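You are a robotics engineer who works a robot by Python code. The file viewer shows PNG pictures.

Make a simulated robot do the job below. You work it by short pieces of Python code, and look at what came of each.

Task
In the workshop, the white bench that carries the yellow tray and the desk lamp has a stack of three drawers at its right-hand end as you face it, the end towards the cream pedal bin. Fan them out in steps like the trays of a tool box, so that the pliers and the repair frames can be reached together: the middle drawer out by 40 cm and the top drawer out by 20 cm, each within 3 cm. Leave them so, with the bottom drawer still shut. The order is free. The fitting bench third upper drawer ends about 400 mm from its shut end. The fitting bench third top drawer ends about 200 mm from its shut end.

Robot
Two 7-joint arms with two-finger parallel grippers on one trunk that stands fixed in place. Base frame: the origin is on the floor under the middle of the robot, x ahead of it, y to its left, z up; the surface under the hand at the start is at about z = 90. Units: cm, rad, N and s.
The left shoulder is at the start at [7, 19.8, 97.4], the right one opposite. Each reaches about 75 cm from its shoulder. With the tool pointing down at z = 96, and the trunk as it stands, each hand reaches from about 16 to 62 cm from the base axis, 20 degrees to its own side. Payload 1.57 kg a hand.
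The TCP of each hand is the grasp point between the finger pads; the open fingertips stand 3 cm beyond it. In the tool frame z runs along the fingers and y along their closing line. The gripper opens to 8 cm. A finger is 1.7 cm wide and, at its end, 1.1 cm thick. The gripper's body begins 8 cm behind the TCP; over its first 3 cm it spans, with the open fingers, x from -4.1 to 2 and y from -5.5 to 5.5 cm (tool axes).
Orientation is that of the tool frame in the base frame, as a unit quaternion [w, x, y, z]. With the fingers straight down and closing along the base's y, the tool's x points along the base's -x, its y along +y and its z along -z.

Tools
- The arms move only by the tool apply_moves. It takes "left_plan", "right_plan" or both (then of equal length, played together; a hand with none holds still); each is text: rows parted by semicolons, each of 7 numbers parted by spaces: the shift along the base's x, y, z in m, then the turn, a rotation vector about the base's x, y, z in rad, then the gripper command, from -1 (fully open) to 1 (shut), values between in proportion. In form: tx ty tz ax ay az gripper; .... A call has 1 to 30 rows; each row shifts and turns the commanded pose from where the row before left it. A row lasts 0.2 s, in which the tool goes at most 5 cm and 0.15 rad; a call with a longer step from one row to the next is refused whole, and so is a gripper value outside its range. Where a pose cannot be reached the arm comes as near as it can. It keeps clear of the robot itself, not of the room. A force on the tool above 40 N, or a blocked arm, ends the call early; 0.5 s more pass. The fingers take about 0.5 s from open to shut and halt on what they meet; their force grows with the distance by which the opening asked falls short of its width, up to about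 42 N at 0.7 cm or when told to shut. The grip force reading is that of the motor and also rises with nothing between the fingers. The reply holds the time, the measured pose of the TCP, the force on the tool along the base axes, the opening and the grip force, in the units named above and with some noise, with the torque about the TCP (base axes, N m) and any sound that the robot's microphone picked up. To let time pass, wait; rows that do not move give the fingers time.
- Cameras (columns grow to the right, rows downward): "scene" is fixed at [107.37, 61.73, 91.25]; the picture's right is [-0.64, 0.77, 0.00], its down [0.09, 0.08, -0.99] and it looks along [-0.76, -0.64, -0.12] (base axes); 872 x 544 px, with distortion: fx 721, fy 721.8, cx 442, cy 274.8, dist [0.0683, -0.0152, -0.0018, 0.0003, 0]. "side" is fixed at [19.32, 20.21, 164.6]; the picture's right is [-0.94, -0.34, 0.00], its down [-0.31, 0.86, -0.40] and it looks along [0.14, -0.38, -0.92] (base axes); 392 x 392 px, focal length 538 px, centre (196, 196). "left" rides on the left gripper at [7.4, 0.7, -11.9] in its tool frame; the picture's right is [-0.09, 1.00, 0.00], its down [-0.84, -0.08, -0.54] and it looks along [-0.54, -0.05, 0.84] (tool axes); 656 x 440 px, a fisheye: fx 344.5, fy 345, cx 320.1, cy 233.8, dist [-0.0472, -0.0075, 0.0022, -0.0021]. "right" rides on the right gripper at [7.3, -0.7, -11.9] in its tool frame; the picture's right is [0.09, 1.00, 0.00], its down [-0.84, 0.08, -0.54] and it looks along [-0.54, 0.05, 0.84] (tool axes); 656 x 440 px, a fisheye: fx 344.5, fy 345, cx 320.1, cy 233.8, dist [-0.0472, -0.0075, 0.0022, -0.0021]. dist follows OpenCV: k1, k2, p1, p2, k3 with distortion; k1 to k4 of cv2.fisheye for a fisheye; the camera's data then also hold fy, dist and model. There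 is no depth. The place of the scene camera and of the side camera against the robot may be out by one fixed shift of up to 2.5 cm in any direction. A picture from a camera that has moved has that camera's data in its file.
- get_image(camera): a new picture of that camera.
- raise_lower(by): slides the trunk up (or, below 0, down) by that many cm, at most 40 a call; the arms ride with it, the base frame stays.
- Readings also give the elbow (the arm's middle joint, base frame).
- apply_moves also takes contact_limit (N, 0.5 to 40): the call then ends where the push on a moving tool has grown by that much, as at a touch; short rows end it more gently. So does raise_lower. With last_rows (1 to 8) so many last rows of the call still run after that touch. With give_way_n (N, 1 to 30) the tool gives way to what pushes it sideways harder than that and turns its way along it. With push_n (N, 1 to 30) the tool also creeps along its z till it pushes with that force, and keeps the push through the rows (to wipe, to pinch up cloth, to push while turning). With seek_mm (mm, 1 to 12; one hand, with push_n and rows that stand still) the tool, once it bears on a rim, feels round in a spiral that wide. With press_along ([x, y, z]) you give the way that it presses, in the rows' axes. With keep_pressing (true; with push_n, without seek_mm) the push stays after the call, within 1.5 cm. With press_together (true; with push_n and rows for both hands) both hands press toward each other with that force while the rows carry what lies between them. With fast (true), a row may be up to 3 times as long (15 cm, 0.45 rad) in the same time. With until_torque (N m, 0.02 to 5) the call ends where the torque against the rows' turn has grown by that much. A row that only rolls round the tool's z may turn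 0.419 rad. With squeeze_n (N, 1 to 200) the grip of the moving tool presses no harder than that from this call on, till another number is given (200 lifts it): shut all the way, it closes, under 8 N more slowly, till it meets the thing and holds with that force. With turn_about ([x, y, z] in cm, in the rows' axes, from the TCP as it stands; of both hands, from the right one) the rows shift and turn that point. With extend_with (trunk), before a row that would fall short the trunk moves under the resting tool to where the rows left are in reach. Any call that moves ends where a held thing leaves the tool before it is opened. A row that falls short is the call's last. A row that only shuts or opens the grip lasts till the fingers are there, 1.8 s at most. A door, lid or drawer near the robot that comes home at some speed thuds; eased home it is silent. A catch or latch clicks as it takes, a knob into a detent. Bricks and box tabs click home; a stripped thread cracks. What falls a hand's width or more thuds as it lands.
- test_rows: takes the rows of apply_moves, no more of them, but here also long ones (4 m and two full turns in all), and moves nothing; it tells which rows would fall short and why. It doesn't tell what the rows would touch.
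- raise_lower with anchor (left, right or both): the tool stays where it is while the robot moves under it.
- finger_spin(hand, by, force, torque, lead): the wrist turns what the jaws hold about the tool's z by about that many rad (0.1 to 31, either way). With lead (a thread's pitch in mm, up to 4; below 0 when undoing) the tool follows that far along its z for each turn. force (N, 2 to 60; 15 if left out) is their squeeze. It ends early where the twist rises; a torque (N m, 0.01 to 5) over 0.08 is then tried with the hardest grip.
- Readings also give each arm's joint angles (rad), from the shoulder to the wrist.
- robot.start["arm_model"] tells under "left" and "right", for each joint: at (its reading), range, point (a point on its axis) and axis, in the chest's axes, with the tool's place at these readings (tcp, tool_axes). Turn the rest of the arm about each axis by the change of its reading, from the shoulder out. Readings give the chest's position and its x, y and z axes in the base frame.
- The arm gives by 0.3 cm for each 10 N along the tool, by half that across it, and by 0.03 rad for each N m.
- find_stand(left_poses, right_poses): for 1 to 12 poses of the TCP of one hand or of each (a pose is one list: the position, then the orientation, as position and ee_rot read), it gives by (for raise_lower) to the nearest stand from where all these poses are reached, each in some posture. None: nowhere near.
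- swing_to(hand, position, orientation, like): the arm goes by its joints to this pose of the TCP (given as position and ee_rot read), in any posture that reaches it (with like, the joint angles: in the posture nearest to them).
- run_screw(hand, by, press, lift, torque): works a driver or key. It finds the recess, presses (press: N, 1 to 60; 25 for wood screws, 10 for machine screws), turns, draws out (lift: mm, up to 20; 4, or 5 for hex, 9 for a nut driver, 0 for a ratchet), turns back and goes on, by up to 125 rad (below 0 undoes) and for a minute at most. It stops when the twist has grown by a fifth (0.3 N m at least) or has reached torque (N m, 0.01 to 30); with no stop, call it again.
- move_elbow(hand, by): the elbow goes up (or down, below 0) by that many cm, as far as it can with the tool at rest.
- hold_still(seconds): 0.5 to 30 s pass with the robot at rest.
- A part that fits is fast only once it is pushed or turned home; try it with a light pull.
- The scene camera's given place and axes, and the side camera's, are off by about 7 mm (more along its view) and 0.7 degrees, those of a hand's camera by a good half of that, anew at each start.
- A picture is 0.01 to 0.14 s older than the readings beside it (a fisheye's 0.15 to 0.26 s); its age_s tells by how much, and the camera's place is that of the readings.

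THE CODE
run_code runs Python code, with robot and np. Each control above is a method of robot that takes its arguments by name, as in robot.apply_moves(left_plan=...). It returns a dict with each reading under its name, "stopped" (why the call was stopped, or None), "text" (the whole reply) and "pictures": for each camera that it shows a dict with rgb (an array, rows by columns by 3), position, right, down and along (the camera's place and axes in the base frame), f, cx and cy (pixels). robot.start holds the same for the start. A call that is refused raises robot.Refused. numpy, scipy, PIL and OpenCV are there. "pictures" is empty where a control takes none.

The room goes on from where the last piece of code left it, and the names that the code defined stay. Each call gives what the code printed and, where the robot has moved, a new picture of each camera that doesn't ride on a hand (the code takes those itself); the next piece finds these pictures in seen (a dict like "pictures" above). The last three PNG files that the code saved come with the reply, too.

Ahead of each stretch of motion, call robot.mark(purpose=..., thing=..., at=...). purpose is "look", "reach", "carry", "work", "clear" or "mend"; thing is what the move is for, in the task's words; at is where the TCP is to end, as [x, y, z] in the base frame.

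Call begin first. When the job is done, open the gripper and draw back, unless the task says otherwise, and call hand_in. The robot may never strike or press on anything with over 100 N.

Request:
begin()

```text
The code runs in /workdir/runs/start0.
t: 0.0
left_position: [47.85, 8.5, 94.17]
left_ee_rot: [-0.001, 0.0, 1.0, 0.001]
left_ft_force: [-0.5, -0.3, 0.1]
left_ft_torque: [0.02, 0.0, 0.03]
left_width: 7.98
left_grasp_force: 0.2
left_joint angles: [1.756, 0.473, -1.208, 1.578, 1.754, -2.011, 1.176]
left_elbow: [30.16, 28.98, 102.8]
right_position: [45.82, -31.8, 95.14]
right_ee_rot: [-0.001, 0.001, 1.0, 0.0]
right_ft_force: [0.7, -0.5, 0.5]
right_ft_torque: [-0.03, -0.01, 0.0]
right_width: 7.98
right_grasp_force: 0.1
right_joint angles: [1.998, 1.026, -1.548, 1.208, -1.497, 2.012, -2.941]
right_elbow: [20.91, -39.67, 103.7]
trunk travel left (down, up): [-54.7, 39.3]
chest position: [0.26, -0.1, 97.43]
chest axes: [[1.0, 0.0, -0.0029], [0.0, 1.0, 0.0008], [0.0029, -0.0008, 1.0]]
at 0 s; pictures: scene, side
```

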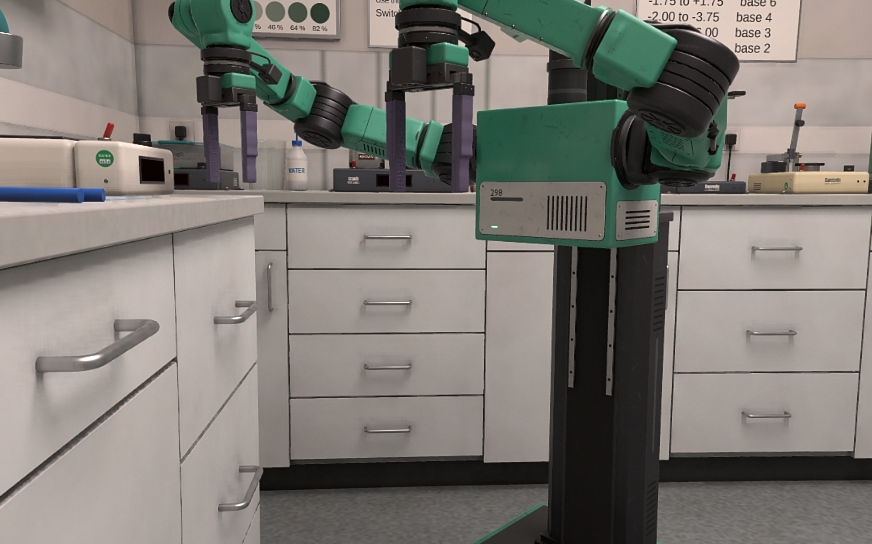

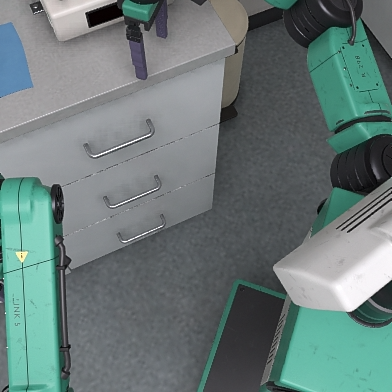

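```python
from PIL import Image
import cv2
print(robot.start.keys())
print(robot.start['arm_model'])
P={}
for c in ['scene','side','left','right']:
    r=robot.get_image(camera=c)
    p=r['pictures'][c]; P[c]=p
    print(c,{k:v for k,v in p.items() if k!='rgb'})
Image.fromarray(P['side']['rgb']).resize((1176,1176),Image.LANCZOS).save('side.png')
Image.fromarray(P['left']['rgb']).resize((1312,880),Image.LANCZOS).save('left.png')
Image.fromarray(P['right']['rgb']).resize((1312,880),Image.LANCZOS).save('right.png')
```

```text
dict_keys(['stopped', 'text', 't', 'left_position', 'left_ee_rot', 'left_ft_force', 'left_ft_torque', 'left_width', 'left_grasp_force', 'left_joint angles', 'left_elbow', 'right_position', 'right_ee_rot', 'right_ft_force', 'right_ft_torque', 'right_width', 'right_grasp_force', 'right_joint angles', 'right_elbow', 'trunk travel left (down, up)', 'chest position', 'chest axes', 'pictures', 'arm_model'])
{'left': {'at': [1.7558, 0.47281, -1.20707, 1.57778, 1.75423, -2.01114, 1.17653], 'range': [[-1.15192, 2.96706], [-0.40143, 2.56563], [-2.56563, 2.56563], [0.03491, 2.51327], [-2.86234, 2.86234], [-2.00713, 2.00713], [-3.00197, 3.00197]], 'point': [[6.72, 13.43, 0.04], [6.72, 19.92, 0.03], [13.27, 23.33, 1.28], [29.55, 28.99, 5.37], [35.14, 22.62, 9.75], [47.14, 8.64, 18.08], [47.17, 8.63, 12.58]], 'axis': [[0.0, -1.0, 0.0008], [-0.1867, 0.0008, 0.9824], [-0.8746, -0.4556, -0.1659], [0.3337, -0.3175, -0.8876], [-0.3456, 0.8348, -0.4285], [-0.9232, -0.3843, -0.004], [-0.0047, 0.0007, 1.0]], 'slides': [False, False, False, False, False, False, False], 'tcp': [47.24, 8.62, -2.92], 'tool_axes': [[-1.0, -0.0003, -0.0047], [-0.0003, 1.0, -0.0007], [0.0047, -0.0007, -1.0]]}, 'right': {'at': [1.9991, 1.02625, -1.54723, 1.20759, -1.49697, 2.01202, -2.94158], 'range':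 [[-1.15192, 2.96706], [-0.40143, 2.56563], [-2.56563, 2.56563], [0.03491, 2.51327], [-2.86234, 2.86234], [-2.00713, 2.00713], [-3.00197, 3.00197]], 'point': [[6.72, -13.27, 0.06], [6.72, -19.75, 0.07], [10.24, -26.16, 1.69], [20.61, -39.68, 6.55], [29.14, -40.77, 10.67], [45.14, -31.64, 19.01], [45.17, -31.64, 13.51]], 'axis': [[0.0, -1.0, 0.0008], [0.418, -0.0008, -0.9085], [0.4706, -0.8552, 0.2172], [-0.4361, -0.0114, 0.8998], [0.8842, 0.1806, 0.4308], [-0.1992, 0.98, -0.002], [0.0045, -0.0012, -1.0]], 'slides': [False, False, False, False, False, False, False], 'tcp': [45.24, -31.66, -1.99], 'tool_axes': [[-1.0, -0.0005, -0.0045], [-0.0005, 1.0, -0.0012], [0.0045, -0.0012, -1.0]]}}
scene {'position': array([107.37,  61.73,  91.25]), 'right': array([-0.6419,  0.7668,  0.    ]), 'down': array([ 0.0928,  0.0777, -0.9926]), 'along': array([-0.7612, -0.6372, -0.121 ]), 'f': 721.0, 'cx': 442.0, 'cy': 274.8, 'fy': 721.8, 'dist': array([ 0.0683, -0.0152, -0.0018,  0.0003,  0.    ]), 'model': 'radial', 'age_s': 0.053}
side {'position': array([ 19.32,  20.21, 164.6 ]), 'right': array([-0.9395, -0.3424,  0.    ]), 'down': array([-0.3137,  0.8607, -0.4009]), 'along': array([ 0.1373, -0.3767, -0.9161]), 'f': 538.5, 'cx': 196.0, 'cy': 196.0, 'age_s': 0.023}
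left {'position': array([ 40.39,   9.26, 106.14]), 'right': array([ 9.250e-02,  9.957e-01, -4.000e-04]), 'down': array([ 0.8378, -0.0776,  0.5404]), 'along': array([ 0.538 , -0.0504, -0.8414]), 'f': 344.5, 'cx': 320.1, 'cy': 233.8, 'fy': 345.0, 'dist': array([-0.0472, -0.0075,  0.0022, -0.0021]), 'model': 'fisheye', 'age_s': 0.201}
right {'position': array([ 38.45, -32.51, 106.99]), 'right': array([-0.0934,  0.9956,  0.0015]), 'down': array([0.8371, 0.0777, 0.5415]), 'along': array([ 0.539 ,  0.0519, -0.8406]), 'f': 344.5, 'cx': 320.1, 'cy': 233.8, 'fy': 345.0, 'dist': array([-0.0472, -0.0075,  0.0022, -0.0021]), 'model': 'fisheye', 'age_s': 0.259}
at 0 s; pictures: side.png, left.png, right.png
```

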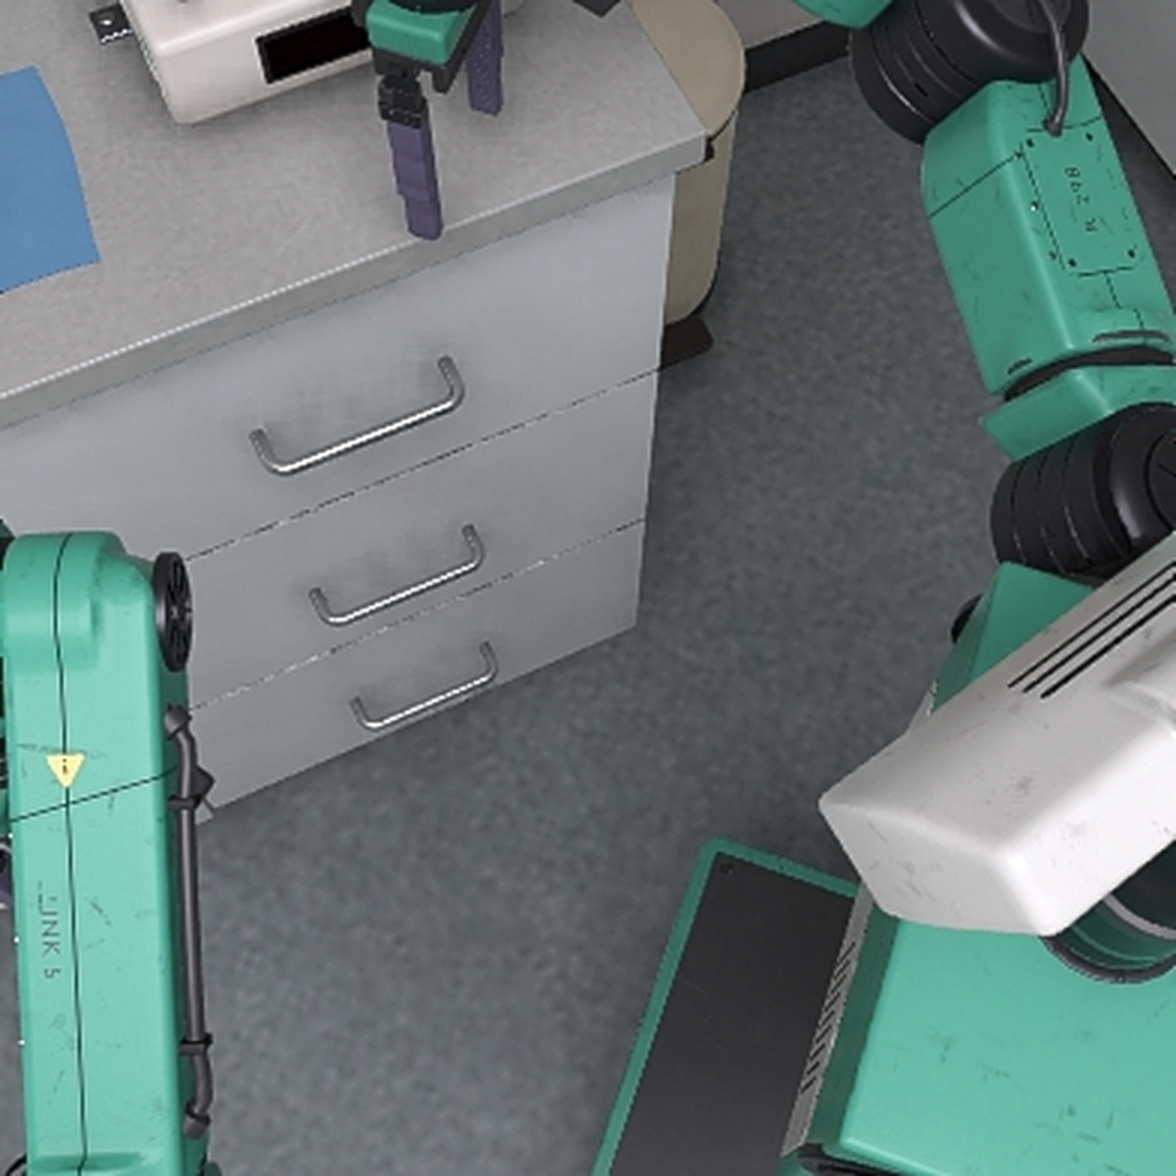

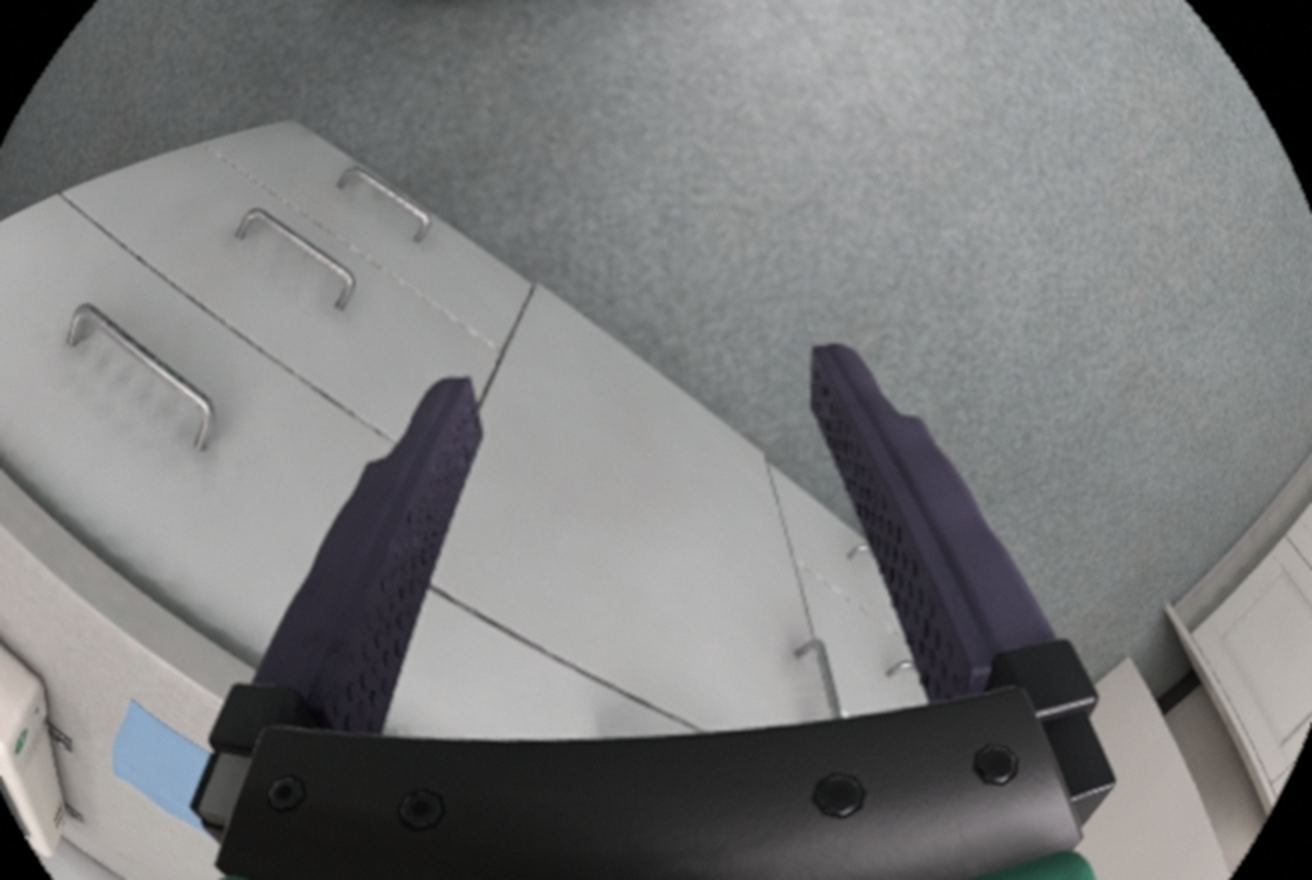

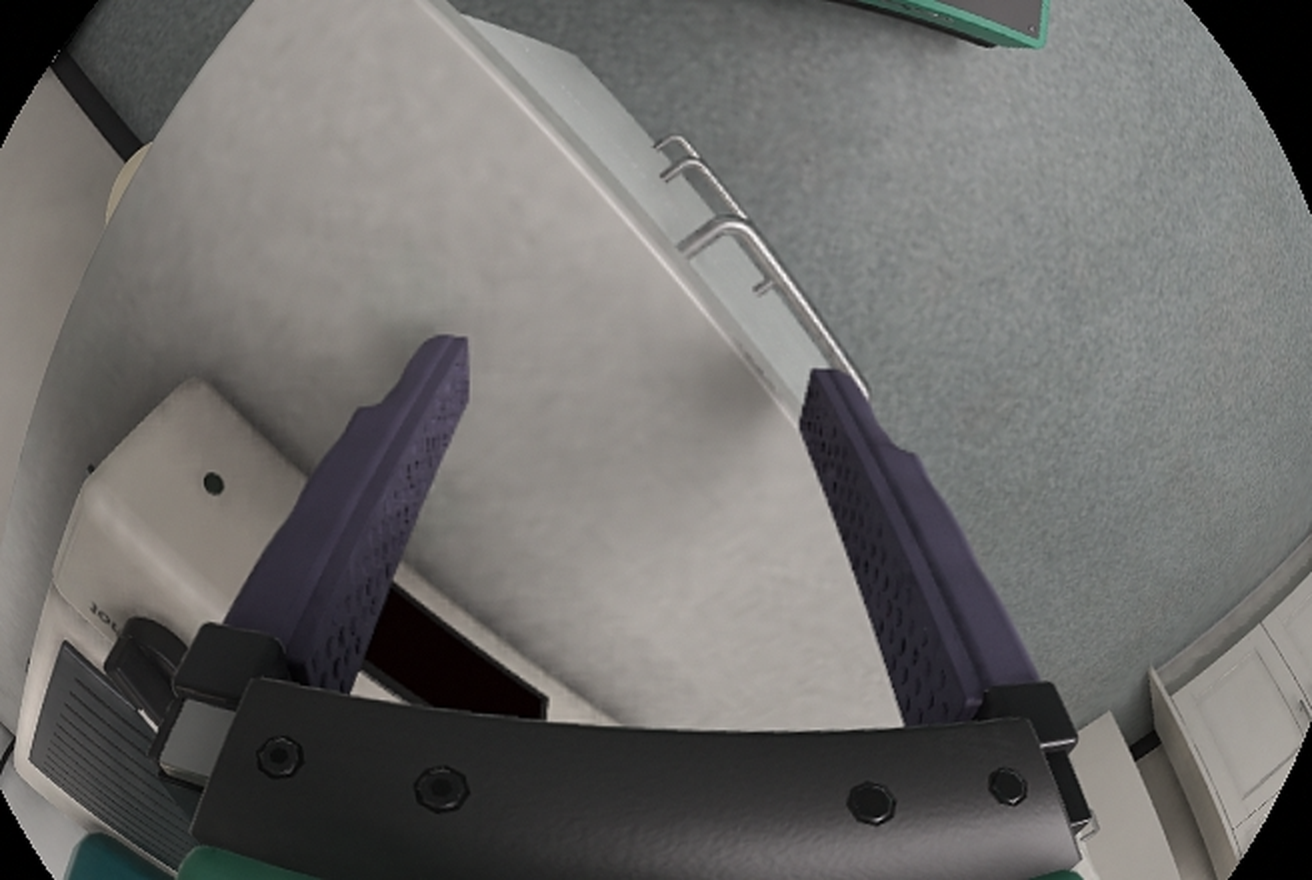

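```python
def ray(p,u,v):
    K=np.array([[p['f'],0,p['cx']],[0,p.get('fy',p['f']),p['cy']],[0,0,1.]])
    pt=np.array([[[u,v]]],float)
    if p.get('model')=='fisheye':
        x,y=cv2.fisheye.undistortPoints(pt,K,np.array(p['dist']))[0,0]
    elif p.get('model')=='radial':
        x,y=cv2.undistortPoints(pt,K,np.array(p['dist']))[0,0]
    else:
        x,y=(u-p['cx'])/p['f'],(v-p['cy'])/p['f']
    d=x*np.array(p['right'])+y*np.array(p['down'])+np.array(p['along'])
    return np.array(p['position'],float),d/np.linalg.norm(d)
def proj(p,X):
    X=np.atleast_2d(np.array(X,float))-np.array(p['position'])
    C=np.stack([X@p['right'],X@p['down'],X@p['along']],1)
    K=np.array([[p['f'],0,p['cx']],[0,p.get('fy',p['f']),p['cy']],[0,0,1.]])
    if p.get('model')=='fisheye':
        r=np.hypot(C[:,0],C[:,1]); th=np.arctan2(r,C[:,2]); k=p['dist']
        td=th*(1+k[0]*th**2+k[1]*th**4+k[2]*th**6+k[3]*th**8)
        return np.stack([K[0,0]*td*C[:,0]/r+K[0,2],K[1,1]*td*C[:,1]/r+K[1,2]],1)
    d=np.array(p['dist']) if 'dist' in p else np.zeros(5)
    return cv2.projectPoints(C,np.zeros(3),np.zeros(3),K,d)[0][:,0]
def tri(rays):
    A=np.zeros((3,3));b=np.zeros(3)
    for o,d in rays:
        M=np.eye(3)-np.outer(d,d);A+=M;b+=M@o
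    X=np.linalg.solve(A,b)
    return X,[round(float(np.linalg.norm(np.cross(X-o,d))),2) for o,d in rays]
def crop(p,x0,y0,x1,y1,s,name,step=10):
    im=Image.fromarray(p['rgb']).crop((x0,y0,x1,y1)).resize(((x1-x0)*s,(y1-y0)*s),Image.BICUBIC)
    a=np.array(im)
    for x in range((x0//step+1)*step,x1,step):
        X=int((x-x0+.5)*s); cv2.line(a,(X,0),(X,8),(255,255,0),1); cv2.putText(a,str(x),(X-12,20),0,.35,(255,255,0),1)
    for y in range((y0//step+1)*step,y1,step):
        Y=int((y-y0+.5)*s); cv2.line(a,(0,Y),(8,Y),(255,255,0),1); cv2.putText(a,str(y),(10,Y+4),0,.35,(255,255,0),1)
    Image.fromarray(a).save(name)
crop(P['scene'],160,180,300,544,3,'c1.png',20)
crop(P['left'],10,50,290,250,4,'c2.png')
crop(P['side'],60,100,240,280,6,'c3.png')
```

```text
at 0 s; pictures: c1.png, c2.png, c3.png
```

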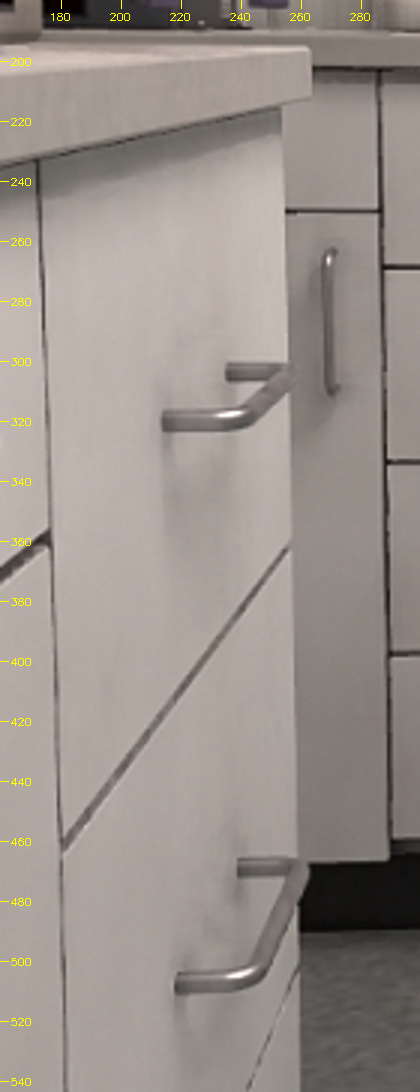

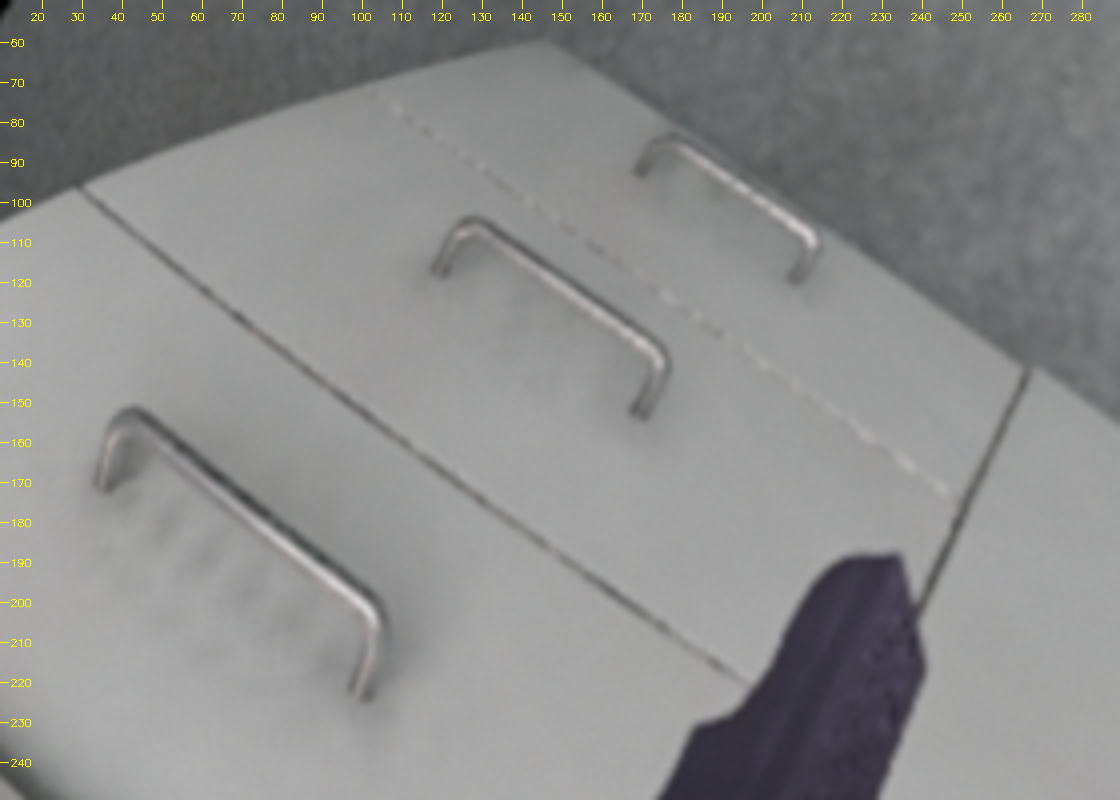

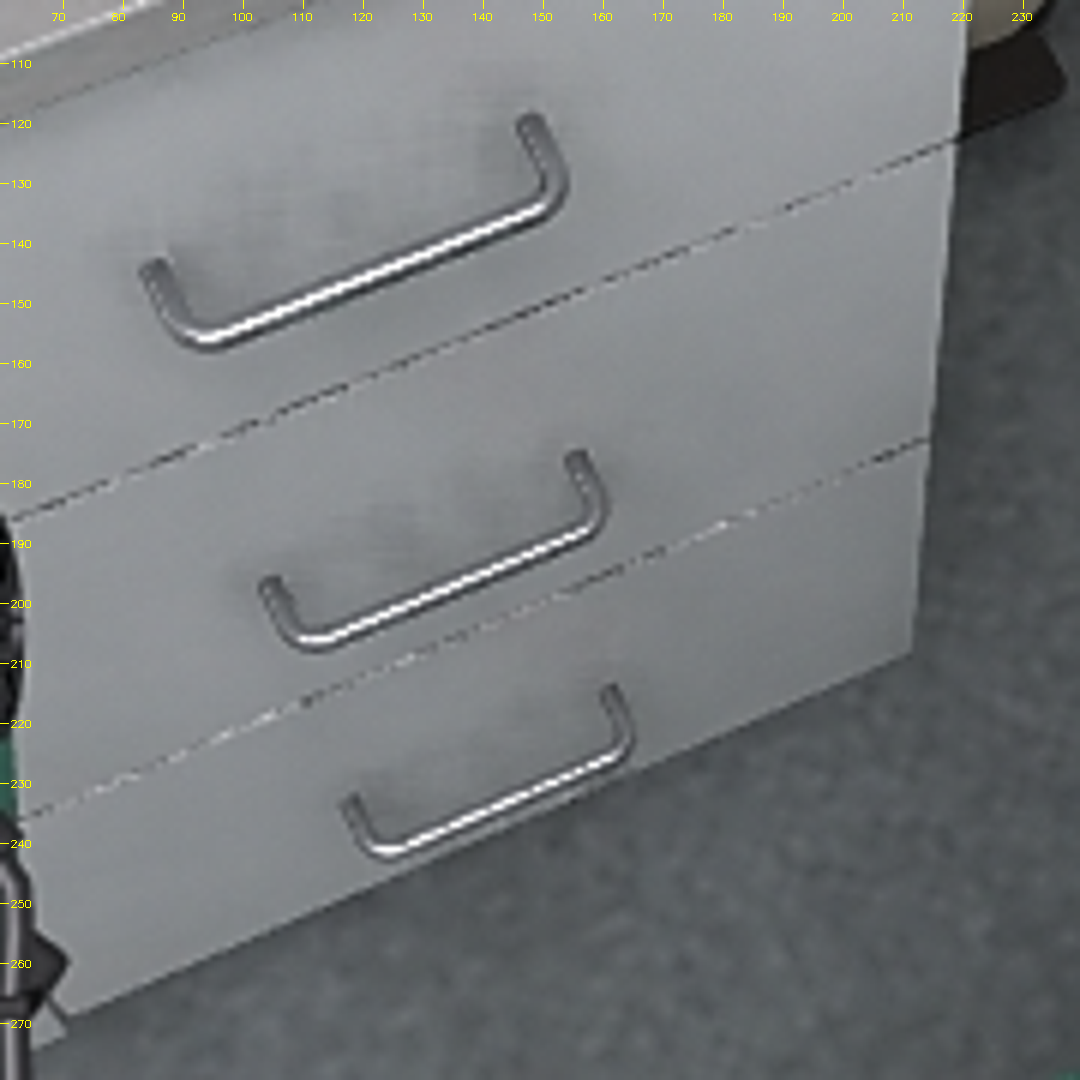

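```python
obs={
'topR':{'scene':(235,303.3),'left':(35.5,171),'side':(147.8,119.8),'right':(340.5,125)},
'topL':{'scene':(214,319.7),'left':(100,223),'side':(84.8,143.7)},
'midR':{'scene':(239,468),'left':(119.3,117.5),'side':(155.5,175.5),'right':(331.5,88)},
'midL':{'scene':(218.3,507.3),'left':(169.3,153),'side':(104.3,196.5),'right':(377.5,145.5)},
'botR':{'left':(169.6,92.5),'side':(161.3,214.3),'right':(327.5,73)},
'botL':{'left':(208.2,119),'side':(117.7,232.5)},
'g1R':{'scene':(256.3,361.5),'left':(29,95.5),'side':(219.3,122.5)},
'g2R':{'scene':(259.3,501),'left':(101,71.5),'side':(214.5,172.5)},
'g3R':{'left':(146.3,59.3),'side':(211.5,208),'right':(288,28)},
'g3L':{'left':(267,141.5),'side':(71,269)},
}
T={}
for k,o in obs.items():
    X,e=tri([ray(P[c],*uv) for c,uv in o.items()]);T[k]=X
    print(k,X.round(2),e)
    if 'left' in o and 'right' in o:
        X,e=tri([ray(P[c],*o[c]) for c in ['left','right']]);print('   hands',X.round(2),e)
    if 'left' in o and 'scene' in o:
        X,e=tri([ray(P[c],*o[c]) for c in ['left','scene']]);print('   l+scene',X.round(2),e)
def onz(p,u,v,z):
    o,d=ray(p,u,v);return o+d*(z-o[2])/d[2]
for c in ['left','side']:
    for a,b in [('topR','topL'),('midR','midL'),('botR','botL'),('g3R','g3L')]:
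        z=(T[a][2]+T[b][2])/2
        A=onz(P[c],*obs[a][c],z);B=onz(P[c],*obs[b][c],z);d=B-A
        print(c,a,A.round(1),B.round(1),np.degrees(np.arctan2(d[1],d[0])).round(2),np.linalg.norm(d).round(2))
print('base corner',tri([ray(P['side'],236,280),ray(P['right'],522,22)]))
```

```text
topR [ 46.85 -29.24  74.43] [0.62, 0.45, 0.5, 0.48]
   hands [ 46.92 -29.71  74.49] [0.21, 0.21]
   l+scene [ 46.77 -28.93  74.63] [0.5, 0.5]
topL [ 56.14 -19.75  74.65] [0.53, 0.42, 0.26]
   l+scene [ 55.98 -19.9   74.55] [0.45, 0.45]
midR [ 46.94 -29.29  49.35] [0.54, 0.35, 0.65, 0.53]
   hands [ 46.91 -29.75  49.19] [0.2, 0.2]
   l+scene [ 46.81 -29.16  49.49] [0.42, 0.42]
midL [ 56.28 -20.16  49.19] [0.48, 0.32, 0.58, 0.42]
   hands [ 56.29 -20.54  49.08] [0.14, 0.14]
   l+scene [ 56.1  -20.12  49.31] [0.36, 0.36]
botR [ 47.2  -29.62  23.52] [0.25, 0.7, 0.55]
   hands [ 46.93 -29.85  23.58] [0.24, 0.24]
botL [ 54.56 -17.26  32.94] [0.03, 0.03]
g1R [ 35.54 -40.25  62.17] [0.69, 0.53, 0.36]
   l+scene [ 35.18 -40.68  61.88] [0.55, 0.55]
g2R [ 35.91 -39.93  37.54] [0.59, 0.42, 0.21]
   l+scene [ 35.74 -40.05  37.38] [0.49, 0.49]
g3R [ 35.98 -40.88  12.09] [0.24, 0.62, 0.4]
   hands [ 35.79 -41.16  12.04] [0.1, 0.1]
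g3L [61.88 -4.51 32.69] [0.17, 0.17]
left topR [ 47.1 -29.7  74.5] [ 56.4 -20.4  74.5] 45.09 13.11
left midR [ 47.1 -29.7  49.3] [ 56.4 -20.5  49.3] 44.98 13.1
left botR [ 46.8 -27.7  28.2] [ 55.4 -18.9  28.2] 45.2 12.3
left g3R [ 36.4 -35.6  22.4] [64.9 -6.6 22.4] 45.43 40.68
side topR [ 47.2 -28.8  74.5] [ 56.5 -19.8  74.5] 44.18 12.96
side midR [ 47.5 -28.9  49.3] [ 56.7 -19.8  49.3] 44.8 13.0
side botR [ 46.8 -27.5  28.2] [ 55.8 -18.6  28.2] 44.45 12.71
side g3R [ 35.2 -36.3  22.4] [65.2 -6.2 22.4] 45.05 42.42
base corner (array([25.21346998, -6.33458581, 63.6694596 ]), [4.12, 4.12])
at 0 s; pictures: none, as the robot has not moved
```

```python
from scipy.spatial.transform import Rotation as R, Slerp
from scipy.optimize import least_squares
n=np.array([-1,1,0])/2**.5; tb=np.array([1,1,0])/2**.5; up=np.array([0,0,1.])
F=np.array([51.65,-25.1,0])
# bar stand-off
for c,uv,z in [('left',(73,177.5),74.5),('left',(150,120.5),49.2),('side',(122,145),74.5),('side',(135,197),49.2),('right',(400,150),74.5),('right',(361,93.5),49.2)]:
    X=onz(P[c],*uv,z);print(c,z,((X-F)@n).round(2),((X-F)@tb).round(2))
for z in [10,15,20,25,30,35]:
    print(z,onz(P['side'],236,280,z).round(1),onz(P['right'],522,22,z).round(1),onz(P['scene'],545,505,z).round(1))
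def ori(phi,s=-1):
    z=-n*np.cos(phi)-up*np.sin(phi); x=s*tb; y=np.cross(z,x)
    return R.from_matrix(np.stack([x,y,z],1))
def q(r):
    a=r.as_quat();return [float(a[3]),float(a[0]),float(a[1]),float(a[2])]
def rq(a): return R.from_quat([a[1],a[2],a[3],a[0]])
for ph in [15,30,45]:
  for s in [-1,1]:
    o=ori(np.radians(ph),s)
    poses=[list(map(float,F+n*(4.5+d)+up*49.7))+q(o) for d in [0,10,20,30,40,45]]
    print(ph,s,robot.find_stand(left_poses=poses)['text'])
crop(P['right'],300,50,460,220,6,'c1.png')
```

```text
left 74.5 3.43 0.48
left 49.2 3.15 -0.12
side 74.5 3.59 0.83
side 49.2 3.33 0.89
right 74.5 3.39 -1.01
right 49.2 3.49 -2.96
10 [ 22.3 -22.1  10. ] [17.8 28.1 10. ] [-46.1 -32.2  10. ]
15 [ 22.2 -20.7  15. ] [18.9 25.  15. ] [-36.7 -26.5  15. ]
20 [ 22.1 -19.4  20. ] [20.  21.9 20. ] [-27.2 -20.7  20. ]
25 [ 22. -18.  25.] [21.  18.7 25. ] [-17.8 -14.9  25. ]
30 [ 21.9 -16.6  30. ] [22.1 15.6 30. ] [-8.3 -9.1 30. ]
35 [ 21.8 -15.3  35. ] [23.1 12.5 35. ] [ 1.1 -3.3 35. ]
15 -1 by: -10.0
15 1 by: -20.0
30 -1 by: -10.0
30 1 by: -10.0
45 -1 by: None
45 1 by: -10.0
at 0 s; pictures: scene, side, c1.png
```

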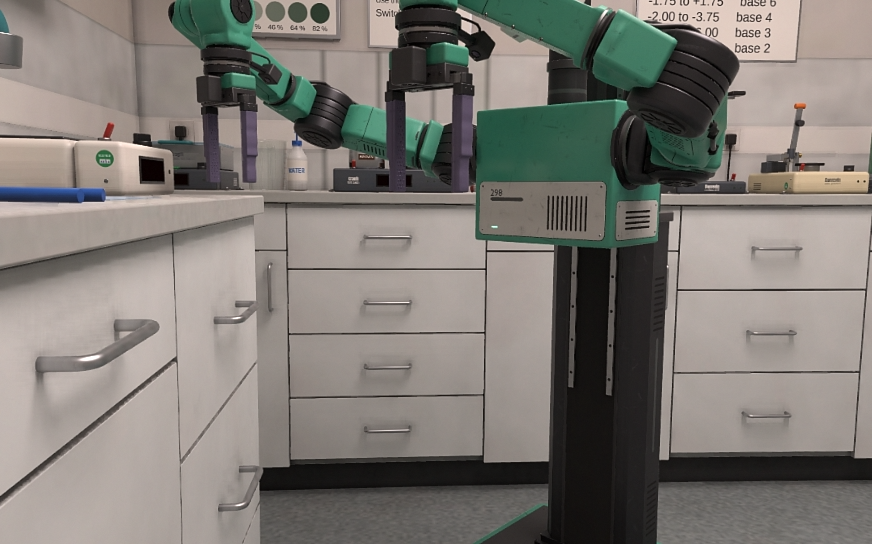

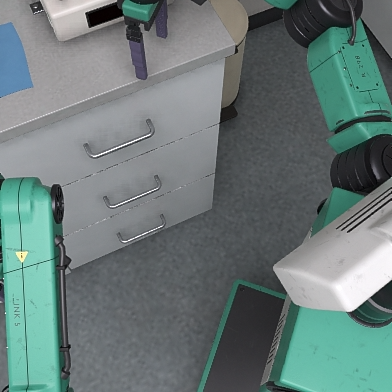

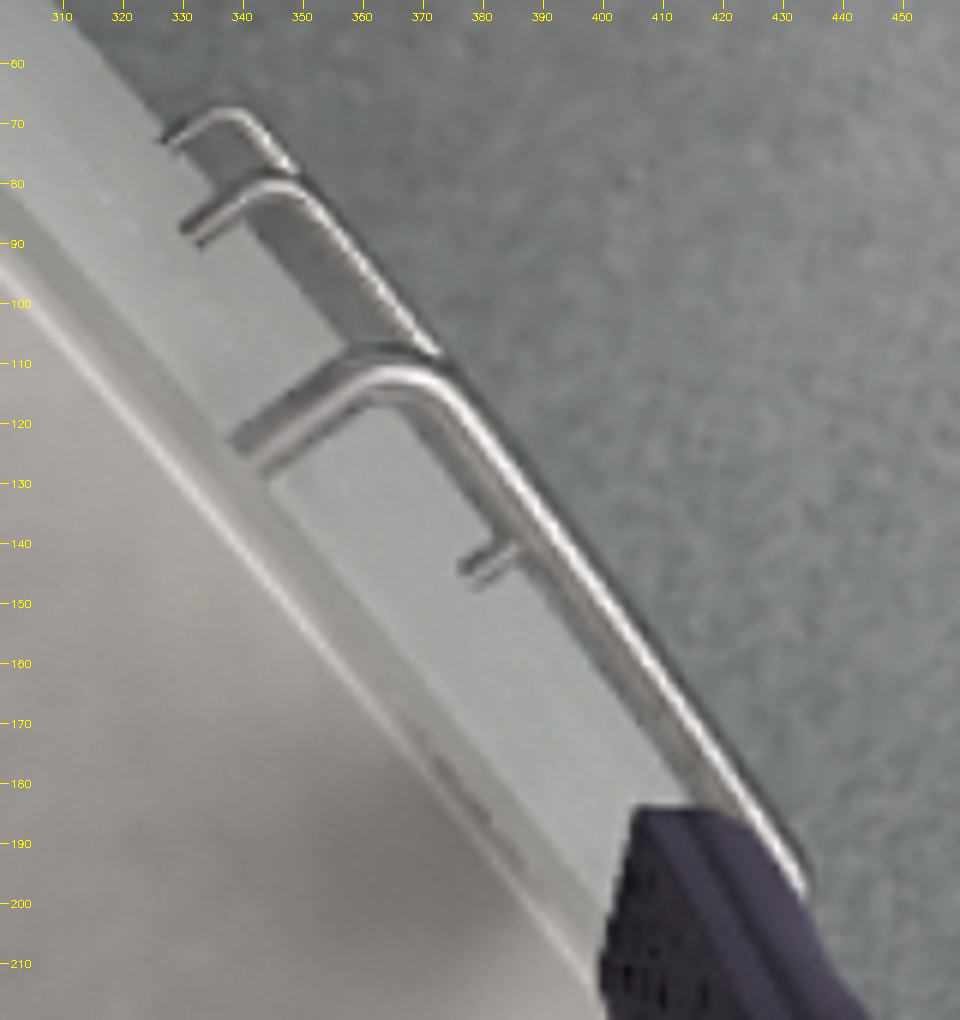

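```python
AM=robot.start['arm_model']
def fk(h,qq,cz):
    m=AM[h];Rm=np.eye(3);t=np.zeros(3);pts=[]
    for i in range(7):
        p=np.array(m['point'][i]);a=np.array(m['axis'][i]);a=a/np.linalg.norm(a)
        pts.append(Rm@p+t)
        Ri=R.from_rotvec(a*(qq[i]-m['at'][i])).as_matrix()
        t=t+Rm@(p-Ri@p);Rm=Rm@Ri
    c=np.array([.26,-.1,cz])
    return Rm@np.array(m['tcp'])+t+c,R.from_matrix(Rm@np.array(m['tool_axes']).T),np.array(pts)+c
def ik(h,p,o,cz,q0,w=0.05):
    rg=np.array(AM[h]['range'])
    q0=np.clip(q0,rg[:,0]+1e-4,rg[:,1]-1e-4)
    def f(x):
        pp,oo,_=fk(h,x,cz)
        return np.r_[pp-p,30*(oo*o.inv()).as_rotvec(),w*(x-q0),0.02*((x-rg.mean(1))/(rg[:,1]-rg[:,0])*2)**3]
    s=least_squares(f,q0,bounds=(rg[:,0],rg[:,1]))
    return s.x,np.linalg.norm(s.fun[:6])
np.set_printoptions(suppress=True,precision=2,linewidth=170)
S=robot.start
for ph,s in [(20,-1),(30,-1),(25,1)]:
    print('pitch',ph,s)
    cz=97.4-11
    o1=ori(np.radians(ph),s);o0=rq(S['left_ee_rot']);p0=np.array(S['left_position'])-[0,0,11]
    zt=o1.as_matrix()[:,2]
    g=F+n*3.4+up*49.2-zt*1.2
    pre=g-zt*7
    x=np.array(S['left_joint angles']);sl=Slerp([0,1],R.concatenate([o0,o1]))
    path=[(p0+(pre-p0)*u,sl(u)) for u in np.linspace(0,1,13)]+[(g,o1)]+[(g+n*d,o1) for d in range(4,49,4)]
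    for i,(p,o) in enumerate(path):
        x,e=ik('left',p,o,cz,x)
        if i%2==1: print(p,x,round(e,2),fk('left',x,cz)[2][3],fk('left',x,cz)[2][5])
print('right anchored')
x=np.array(S['right_joint angles'])
for dz in range(0,14,2):
    x,e=ik('right',np.array(S['right_position']),rq(S['right_ee_rot']),97.4-dz,x);print(dz,x,round(e,2),fk('right',x,97.4-dz)[2][3])
print(robot.test_rows(right_plan=';'.join(['0 0 0.02 0 0 0 -1']*6))['text'])
```

```text
pitch 20 -1
[47.51  6.35 80.57] [ 1.74  0.53 -1.29  1.69  1.77 -1.82  1.27] 0.0 [29.36 30.23 91.2 ] [ 46.66   8.32 101.46]
[46.84  2.06 75.38] [ 1.62  0.63 -1.34  1.92  1.63 -1.5   1.48] 0.0 [28.72 32.32 88.15] [43.9   7.77 95.37]
[46.16 -2.23 70.18] [ 1.45  0.67 -1.42  2.1   1.33 -1.2   1.73] 0.0 [28.11 33.26 84.24] [40.85  6.71 88.43]
[45.49 -6.52 64.99] [ 1.19  0.64 -1.5   2.14  0.83 -0.98  2.01] 0.0 [27.17 32.58 78.58] [37.64  4.95 80.73]
[ 44.81 -10.81  59.8 ] [ 0.83  0.52 -1.49  2.    0.26 -0.82  2.25] 0.0 [24.19 29.85 71.1 ] [34.41  2.36 72.42]
[ 44.13 -15.1   54.6 ] [ 0.41  0.29 -1.32  1.66 -0.32 -0.56  2.44] 0.0 [17.53 24.41 64.08] [31.31 -1.16 63.66]
[ 48.45 -21.9   49.61] [ 0.17 -0.34 -0.74  0.91 -0.83 -0.07  2.29] 0.0 [12.99  9.75 64.2 ] [34.5  -7.94 56.79]
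[ 42.79 -16.24  49.61] [-0.01 -0.   -0.92  1.38 -0.71 -0.2   2.31] 0.0 [ 8.42 17.57 61.44] [28.84 -2.28 56.79]
[ 37.13 -10.58  49.61] [-0.26  0.21 -0.88  1.68 -0.74 -0.18  2.28] 0.0 [ 2.49 22.81 61.88] [23.18  3.38 56.79]
[31.48 -4.93 49.61] [-0.57  0.33 -0.72  1.89 -0.78 -0.05  2.2 ] 0.0 [-4.27 26.09 64.85] [17.53  9.03 56.79]
[25.82  0.73 49.61] [-0.91  0.37 -0.51  2.02 -0.75  0.16  2.07] 0.0 [-10.28  27.67  69.93] [11.87 14.69 56.79]
[20.16  6.39 49.61] [-1.15  0.75 -0.47  2.33  0.63  0.2   0.82] 0.01 [-9.4  36.01 76.36] [ 6.21 20.34 56.78]
[14.51 12.04 49.61] [-1.15  1.29 -0.67  2.33  1.01  0.74  0.62] 0.0 [-0.04 43.31 80.88] [ 0.55 25.99 56.79]
pitch 30 -1
[47.55  6.32 80.68] [ 1.75  0.52 -1.29  1.67  1.77 -1.83  1.27] 0.0 [29.47 29.9  91.38] [ 46.82   8.   101.6 ]
[46.94  1.96 75.7 ] [ 1.65  0.59 -1.35  1.88  1.66 -1.54  1.49] 0.0 [29.17 31.39 88.78] [44.4   6.86 95.96]
[46.34 -2.41 70.72] [ 1.51  0.61 -1.43  2.03  1.4  -1.28  1.73] 0.0 [29.   31.9  85.45] [41.69  5.32 89.69]
[45.74 -6.77 65.75] [ 1.31  0.58 -1.52  2.09  0.99 -1.07  2.01] 0.0 [28.72 31.1  80.79] [38.79  3.26 82.84]
[ 45.13 -11.13  60.77] [ 1.03  0.47 -1.56  2.    0.49 -0.94  2.27] 0.0 [27.16 28.73 74.38] [35.79  0.57 75.49]
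[ 44.53 -15.49  55.79] [ 0.7   0.31 -1.51  1.75 -0.01 -0.79  2.48] 0.0 [23.05 24.71 67.73] [32.82 -2.83 67.76]
[ 48.51 -21.96  49.8 ] [ 0.55 -0.08 -1.38  1.06 -0.34 -0.45  2.62] 0.0 [20.45 15.03 65.75] [35.66 -9.09 60.3 ]
[ 42.85 -16.3   49.8 ] [ 0.36  0.2  -1.34  1.5  -0.41 -0.57  2.55] 0.0 [16.44 22.03 63.25] [30.   -3.44 60.3 ]
[ 37.2  -10.65  49.8 ] [ 0.14  0.43 -1.28  1.8  -0.54 -0.58  2.53] 0.0 [11.07 27.8  62.95] [24.34  2.22 60.3 ]
[31.54 -4.99 49.8 ] [-0.15  0.64 -1.15  2.   -0.73 -0.5   2.57] 0.0 [ 4.9  32.78 65.  ] [18.68  7.88 60.3 ]
[25.88  0.67 49.8 ] [-0.64  0.76 -0.79  2.11 -1.07 -0.26  2.73] 0.0 [-3.03 35.5  69.53] [13.03 13.53 60.3 ]
[20.23  6.32 49.8 ] [-1.15  0.58 -0.41  2.21 -0.65  0.04  2.03] 1.32 [-11.62  32.55  75.29] [ 8.64 18.9  59.87]
[14.57 11.98 49.8 ] [-1.15  1.45 -0.62  2.51  1.5   0.69  0.28] 0.15 [ 3.73 44.43 82.47] [ 1.66 24.88 60.13]
pitch 25 1
[47.53  6.34 80.63] [ 1.78  0.49 -1.34  1.72  1.69 -1.87  1.08] 0.0 [29.68 29.09 91.99] [ 45.22   5.56 101.49]
[46.89  2.01 75.54] [ 1.76  0.48 -1.52  1.98  1.43 -1.66  0.97] 0.0 [30.02 28.78 90.97] [39.8   1.02 95.29]
[46.24 -2.31 70.46] [ 1.71  0.42 -1.73  2.12  1.06 -1.48  0.88] 0.0 [30.72 27.54 89.36] [34.94 -1.83 88.16]
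[45.6  -6.63 65.38] [ 1.63  0.34 -1.97  2.13  0.61 -1.32  0.8 ] 0.0 [31.44 25.62 86.77] [31.37 -3.22 80.44]
[ 44.96 -10.96  60.29] [ 1.5   0.24 -2.17  1.98  0.17 -1.15  0.7 ] 0.0 [31.64 23.55 83.29] [29.57 -3.66 72.58]
[ 44.31 -15.28  55.21] [ 1.35  0.15 -2.28  1.69 -0.24 -0.91  0.63] 0.0 [31.03 21.51 79.33] [29.74 -3.8  65.05]
[ 48.48 -21.93  49.71] [ 1.11 -0.1  -2.23  1.   -0.56 -0.52  0.73] 0.0 [28.3  15.07 73.99] [35.02 -8.47 58.59]
[ 42.82 -16.27  49.71] [ 1.1   0.17 -2.21  1.44 -0.61 -0.73  0.58] 0.0 [28.51 21.86 73.63] [29.37 -2.81 58.58]
[ 37.16 -10.61  49.71] [ 1.03  0.41 -2.23  1.73 -0.75 -0.86  0.5 ] 0.0 [26.56 27.77 72.82] [23.71  2.85 58.58]
[31.51 -4.96 49.71] [ 0.94  0.65 -2.27  1.92 -0.96 -0.92  0.47] 0.0 [23.04 33.2  72.47] [18.05  8.5  58.58]
[25.85  0.7  49.71] [ 0.83  0.89 -2.31  2.03 -1.23 -0.94  0.5 ] 0.0 [18.44 38.   73.38] [12.39 14.16 58.58]
[20.19  6.36 49.71] [ 0.72  1.14 -2.35  2.07 -1.55 -0.94  0.63] 0.0 [13.62 41.64 75.86] [ 6.74 19.82 58.58]
[14.54 12.01 49.71] [ 0.59  1.34 -2.36  2.03 -1.87 -0.99  0.82] 0.0 [ 9.58 43.71 79.04] [ 1.08 25.47 58.59]
right anchored
0 [ 2.01  1.02 -1.58  1.19 -1.49  2.   -2.95] 0.0 [ 21.04 -39.61 104.11]
2 [ 2.12  0.98 -1.7   1.13 -1.43  2.01 -2.97] 0.0 [ 21.01 -38.99 103.78]
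4 [ 2.24  0.93 -1.83  1.07 -1.36  2.01 -3.  ] 0.08 [ 20.85 -38.23 103.56]
6 [ 2.33  0.89 -1.93  1.04 -1.29  2.01 -3.  ] 0.72 [ 20.53 -37.63 102.98]
8 [ 2.4   0.85 -2.02  1.01 -1.23  2.01 -3.  ] 1.45 [ 20.17 -37.01 102.27]
10 [ 2.47  0.82 -2.1   0.99 -1.18  2.01 -3.  ] 2.25 [ 19.78 -36.38 101.43]
12 [ 2.53  0.78 -2.16  0.96 -1.13  2.01 -3.  ] 3.12 [ 19.38 -35.76 100.48]
right hand would fall short: row 3, 4, 5, 6 (row 3: joint 6, 7 at its end (1 is at the shoulder); short by 1.1 cm and 0.0 rad; another posture of the arm reaches the last pose; with extend_with the robot looks for a place from which the rows are in reach)
at 0 s; pictures: scene, side
```

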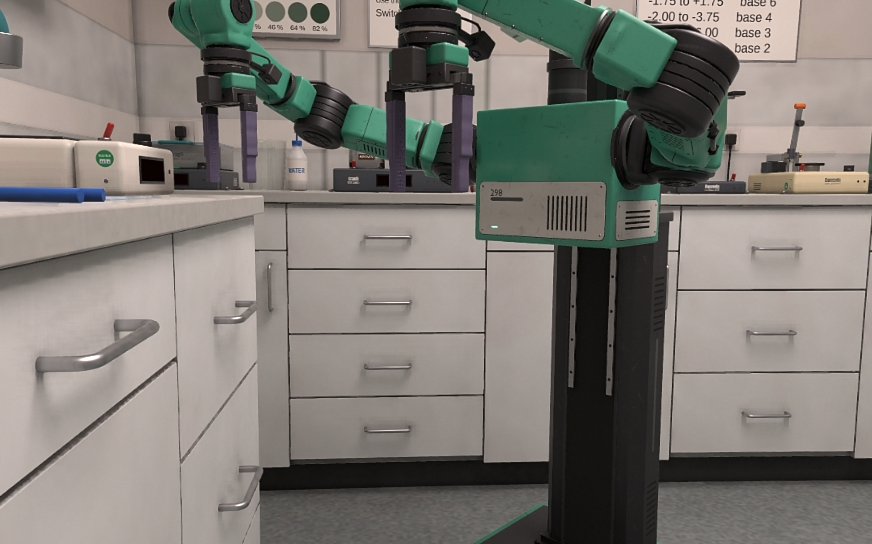

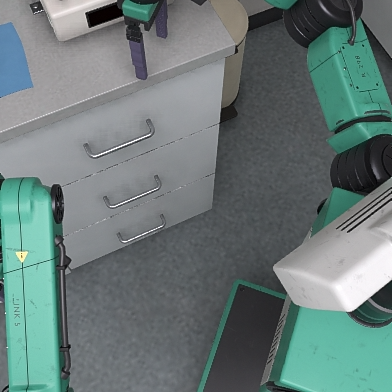

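```python
def rows(poses,p0,o0,grips):
    out=[];pp=np.array(p0,float);oo=o0
    if np.isscalar(grips): grips=[grips]*len(poses)
    for (p,o),g in zip(poses,grips):
        d=(np.array(p)-pp)/100;r=(o*oo.inv()).as_rotvec()
        out.append(' '.join('%.6f'%v for v in [*d,*r,g]));pp=np.array(p);oo=o
    return ';'.join(out)
def prof(N,ramp=3):
    v=np.array([min(1,(i+.6)/ramp,(N-i-.4)/ramp) for i in range(N)]);return np.clip(np.cumsum(v)/v.sum(),0,1)
DZ=11
OG=ori(np.radians(25),1);zt=OG.as_matrix()[:,2]
barM=F+n*3.4+up*49.2;barT=F+n*3.4+up*74.5
gM=barM-zt*1.0;preM=gM-zt*7
pl0=np.array(S['left_position']);ol0=rq(S['left_ee_rot']);pr0=np.array(S['right_position']);or0=rq(S['right_ee_rot'])
print('turn',(OG*ol0.inv()).magnitude())
N=20;U=prof(N,2.5)
sl=Slerp([0,1],R.concatenate([ol0,OG]))
LP=[(pl0+(preM+up*DZ-pl0)*u,sl(u)) for u in U]
pr1=pr0+np.array([-2,0,14]);or1=R.from_rotvec([0,-0.55,0])*or0
sr=Slerp([0,1],R.concatenate([or0,or1]))
RP=[(pr0+(pr1-pr0)*u,sr(u)) for u in U]
Lrows=rows(LP,pl0,ol0,[-1+u*1.0 for u in U]);Rrows=rows(RP,pr0,or0,-1)
print(max(np.linalg.norm(np.array(r.split(),float)[3:6]) for r in Lrows.split(';')))
print(robot.test_rows(left_plan=Lrows,right_plan=Rrows)['text'])
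ext=[(gM+up*DZ+n*d,OG) for d in [0,6,12,18,24,30,35,40,44,48]]
print(robot.test_rows(left_plan=rows(LP+ext,pl0,ol0,0),right_plan=rows(RP+[RP[-1]]*10,pr0,or0,-1))['text'])
x=np.array(S['right_joint angles'])
for p,o in RP:
    x,e=ik('right',p,o,97.4,x)
print(x,e,fk('right',x,97.4-DZ)[2])
x=np.array(S['left_joint angles'])
for p,o in LP:
    x,e=ik('left',p,o,97.4,x);pts=fk('left',x,97.4)[2]
    cam=p+o.apply([7.4,.7,-11.9]);tip=p+o.apply([0,0,3])
    print(p,round(e,2),'n: tip %.1f cam %.1f wrist %.1f'%((tip-F)@n,(cam-F)@n,(pts[5]-F)@n))
```

```text
turn 2.484936583846555
0.13991789374486738
every row is in reach
every row is in reach
[ 2.38  1.16 -1.54  1.41 -1.51  1.86 -2.88] 2.525048368335281e-05 [[  6.98 -13.37  86.46]
 [  6.98 -19.85  86.47]
 [  9.   -26.73  88.62]
 [ 15.43 -41.7   95.59]
 [ 21.74 -42.15 102.72]
 [ 32.87 -31.81 116.06]
 [ 35.74 -31.8  111.37]]
[47.8   8.15 93.76] 0.0 n: tip 26.2 cam 32.1 wrist 26.3
[47.67  7.21 92.65] 0.0 n: tip 25.6 cam 32.2 wrist 26.2
[47.46  5.74 90.93] 0.0 n: tip 24.6 cam 32.2 wrist 26.2
[47.24  4.27 89.21] 0.0 n: tip 23.5 cam 32.2 wrist 26.4
[47.03  2.8  87.49] 0.0 n: tip 22.5 cam 32.1 wrist 26.6
[46.82  1.34 85.76] 0.0 n: tip 21.4 cam 32.0 wrist 27.0
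[46.61 -0.13 84.04] 0.0 n: tip 20.3 cam 31.8 wrist 27.4
[46.4  -1.6  82.32] 0.0 n: tip 19.2 cam 31.6 wrist 27.9
[46.19 -3.07 80.6 ] 0.0 n: tip 18.2 cam 31.2 wrist 28.5
[45.98 -4.53 78.88] 0.0 n: tip 17.1 cam 30.7 wrist 29.0
[45.77 -6.   77.15] 0.0 n: tip 16.0 cam 30.1 wrist 29.5
[45.56 -7.47 75.43] 0.0 n: tip 14.9 cam 29.4 wrist 29.9
[45.35 -8.94 73.71] 0.0 n: tip 13.8 cam 28.5 wrist 30.3
[ 45.14 -10.41  71.99] 0.0 n: tip 12.8 cam 27.6 wrist 30.6
[ 44.93 -11.87  70.26] 0.0 n: tip 11.7 cam 26.5 wrist 30.7
[ 44.72 -13.34  68.54] 0.0 n: tip 10.7 cam 25.3 wrist 30.7
[ 44.51 -14.81  66.82] 0.0 n: tip 9.7 cam 23.9 wrist 30.5
[ 44.3  -16.28  65.1 ] 0.0 n: tip 8.8 cam 22.5 wrist 30.2
[ 44.17 -17.22  63.99] 0.0 n: tip 8.2 cam 21.5 wrist 29.8
[ 44.12 -17.57  63.58] 0.0 n: tip 7.9 cam 21.1 wrist 29.7
at 0 s; pictures: scene, side
```

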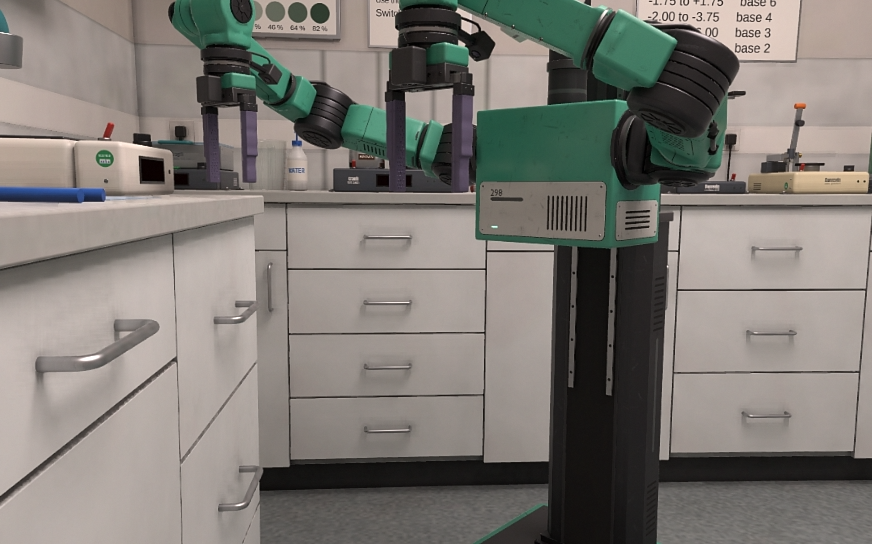

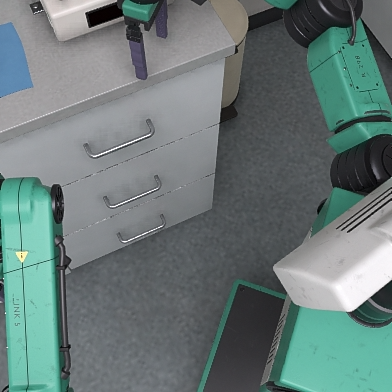

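```python
robot.mark(purpose='reach',thing='middle drawer handle',at=[float(v) for v in gM])
r=robot.apply_moves(left_plan=Lrows,right_plan=Rrows)
print(r['text'])
def grab(c,name=None):
    p=robot.get_image(camera=c)['pictures'][c]
    if name: Image.fromarray(p['rgb']).resize((p['rgb'].shape[1]*2,p['rgb'].shape[0]*2),Image.LANCZOS).save(name)
    return p
L1=grab('left','left.png');R1=grab('right','right.png')
```

```text
t: 5.0
left_position: [43.94, -17.64, 63.65]
left_ee_rot: [0.495, 0.782, 0.32, 0.205]
left_ft_force: [0.3, -0.8, 0.0]
left_ft_torque: [0.0, -0.01, -0.01]
left_width: 4.08
left_grasp_force: 0.1
left_joint angles: [1.213, 0.147, -2.218, 1.511, -0.48, -0.744, 0.534]
left_elbow: [29.79, 21.39, 86.79]
right_position: [43.75, -31.91, 109.09]
right_ee_rot: [0.272, 0.002, 0.962, -0.001]
right_ft_force: [-0.1, 0.5, 0.0]
right_ft_torque: [0.0, -0.05, 0.0]
right_width: 7.98
right_grasp_force: 0.1
right_joint angles: [2.246, 1.162, -1.335, 1.428, -1.574, 1.922, -2.869]
right_elbow: [16.59, -41.74, 105.47]
left joints allow a turn about the tool's z of: [3.84, -4.014]
right joints allow a turn about the tool's z of: [5.76, 0.0]
trunk travel left (down, up): [-54.7, 39.3]
chest position: [0.32, -0.09, 97.34]
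chest axes: [[1.0, 0.0, -0.0023], [0.0, 1.0, 0.0014], [0.0023, -0.0014, 1.0]]
at 5 s; pictures: scene, side, left.png, right.png
```

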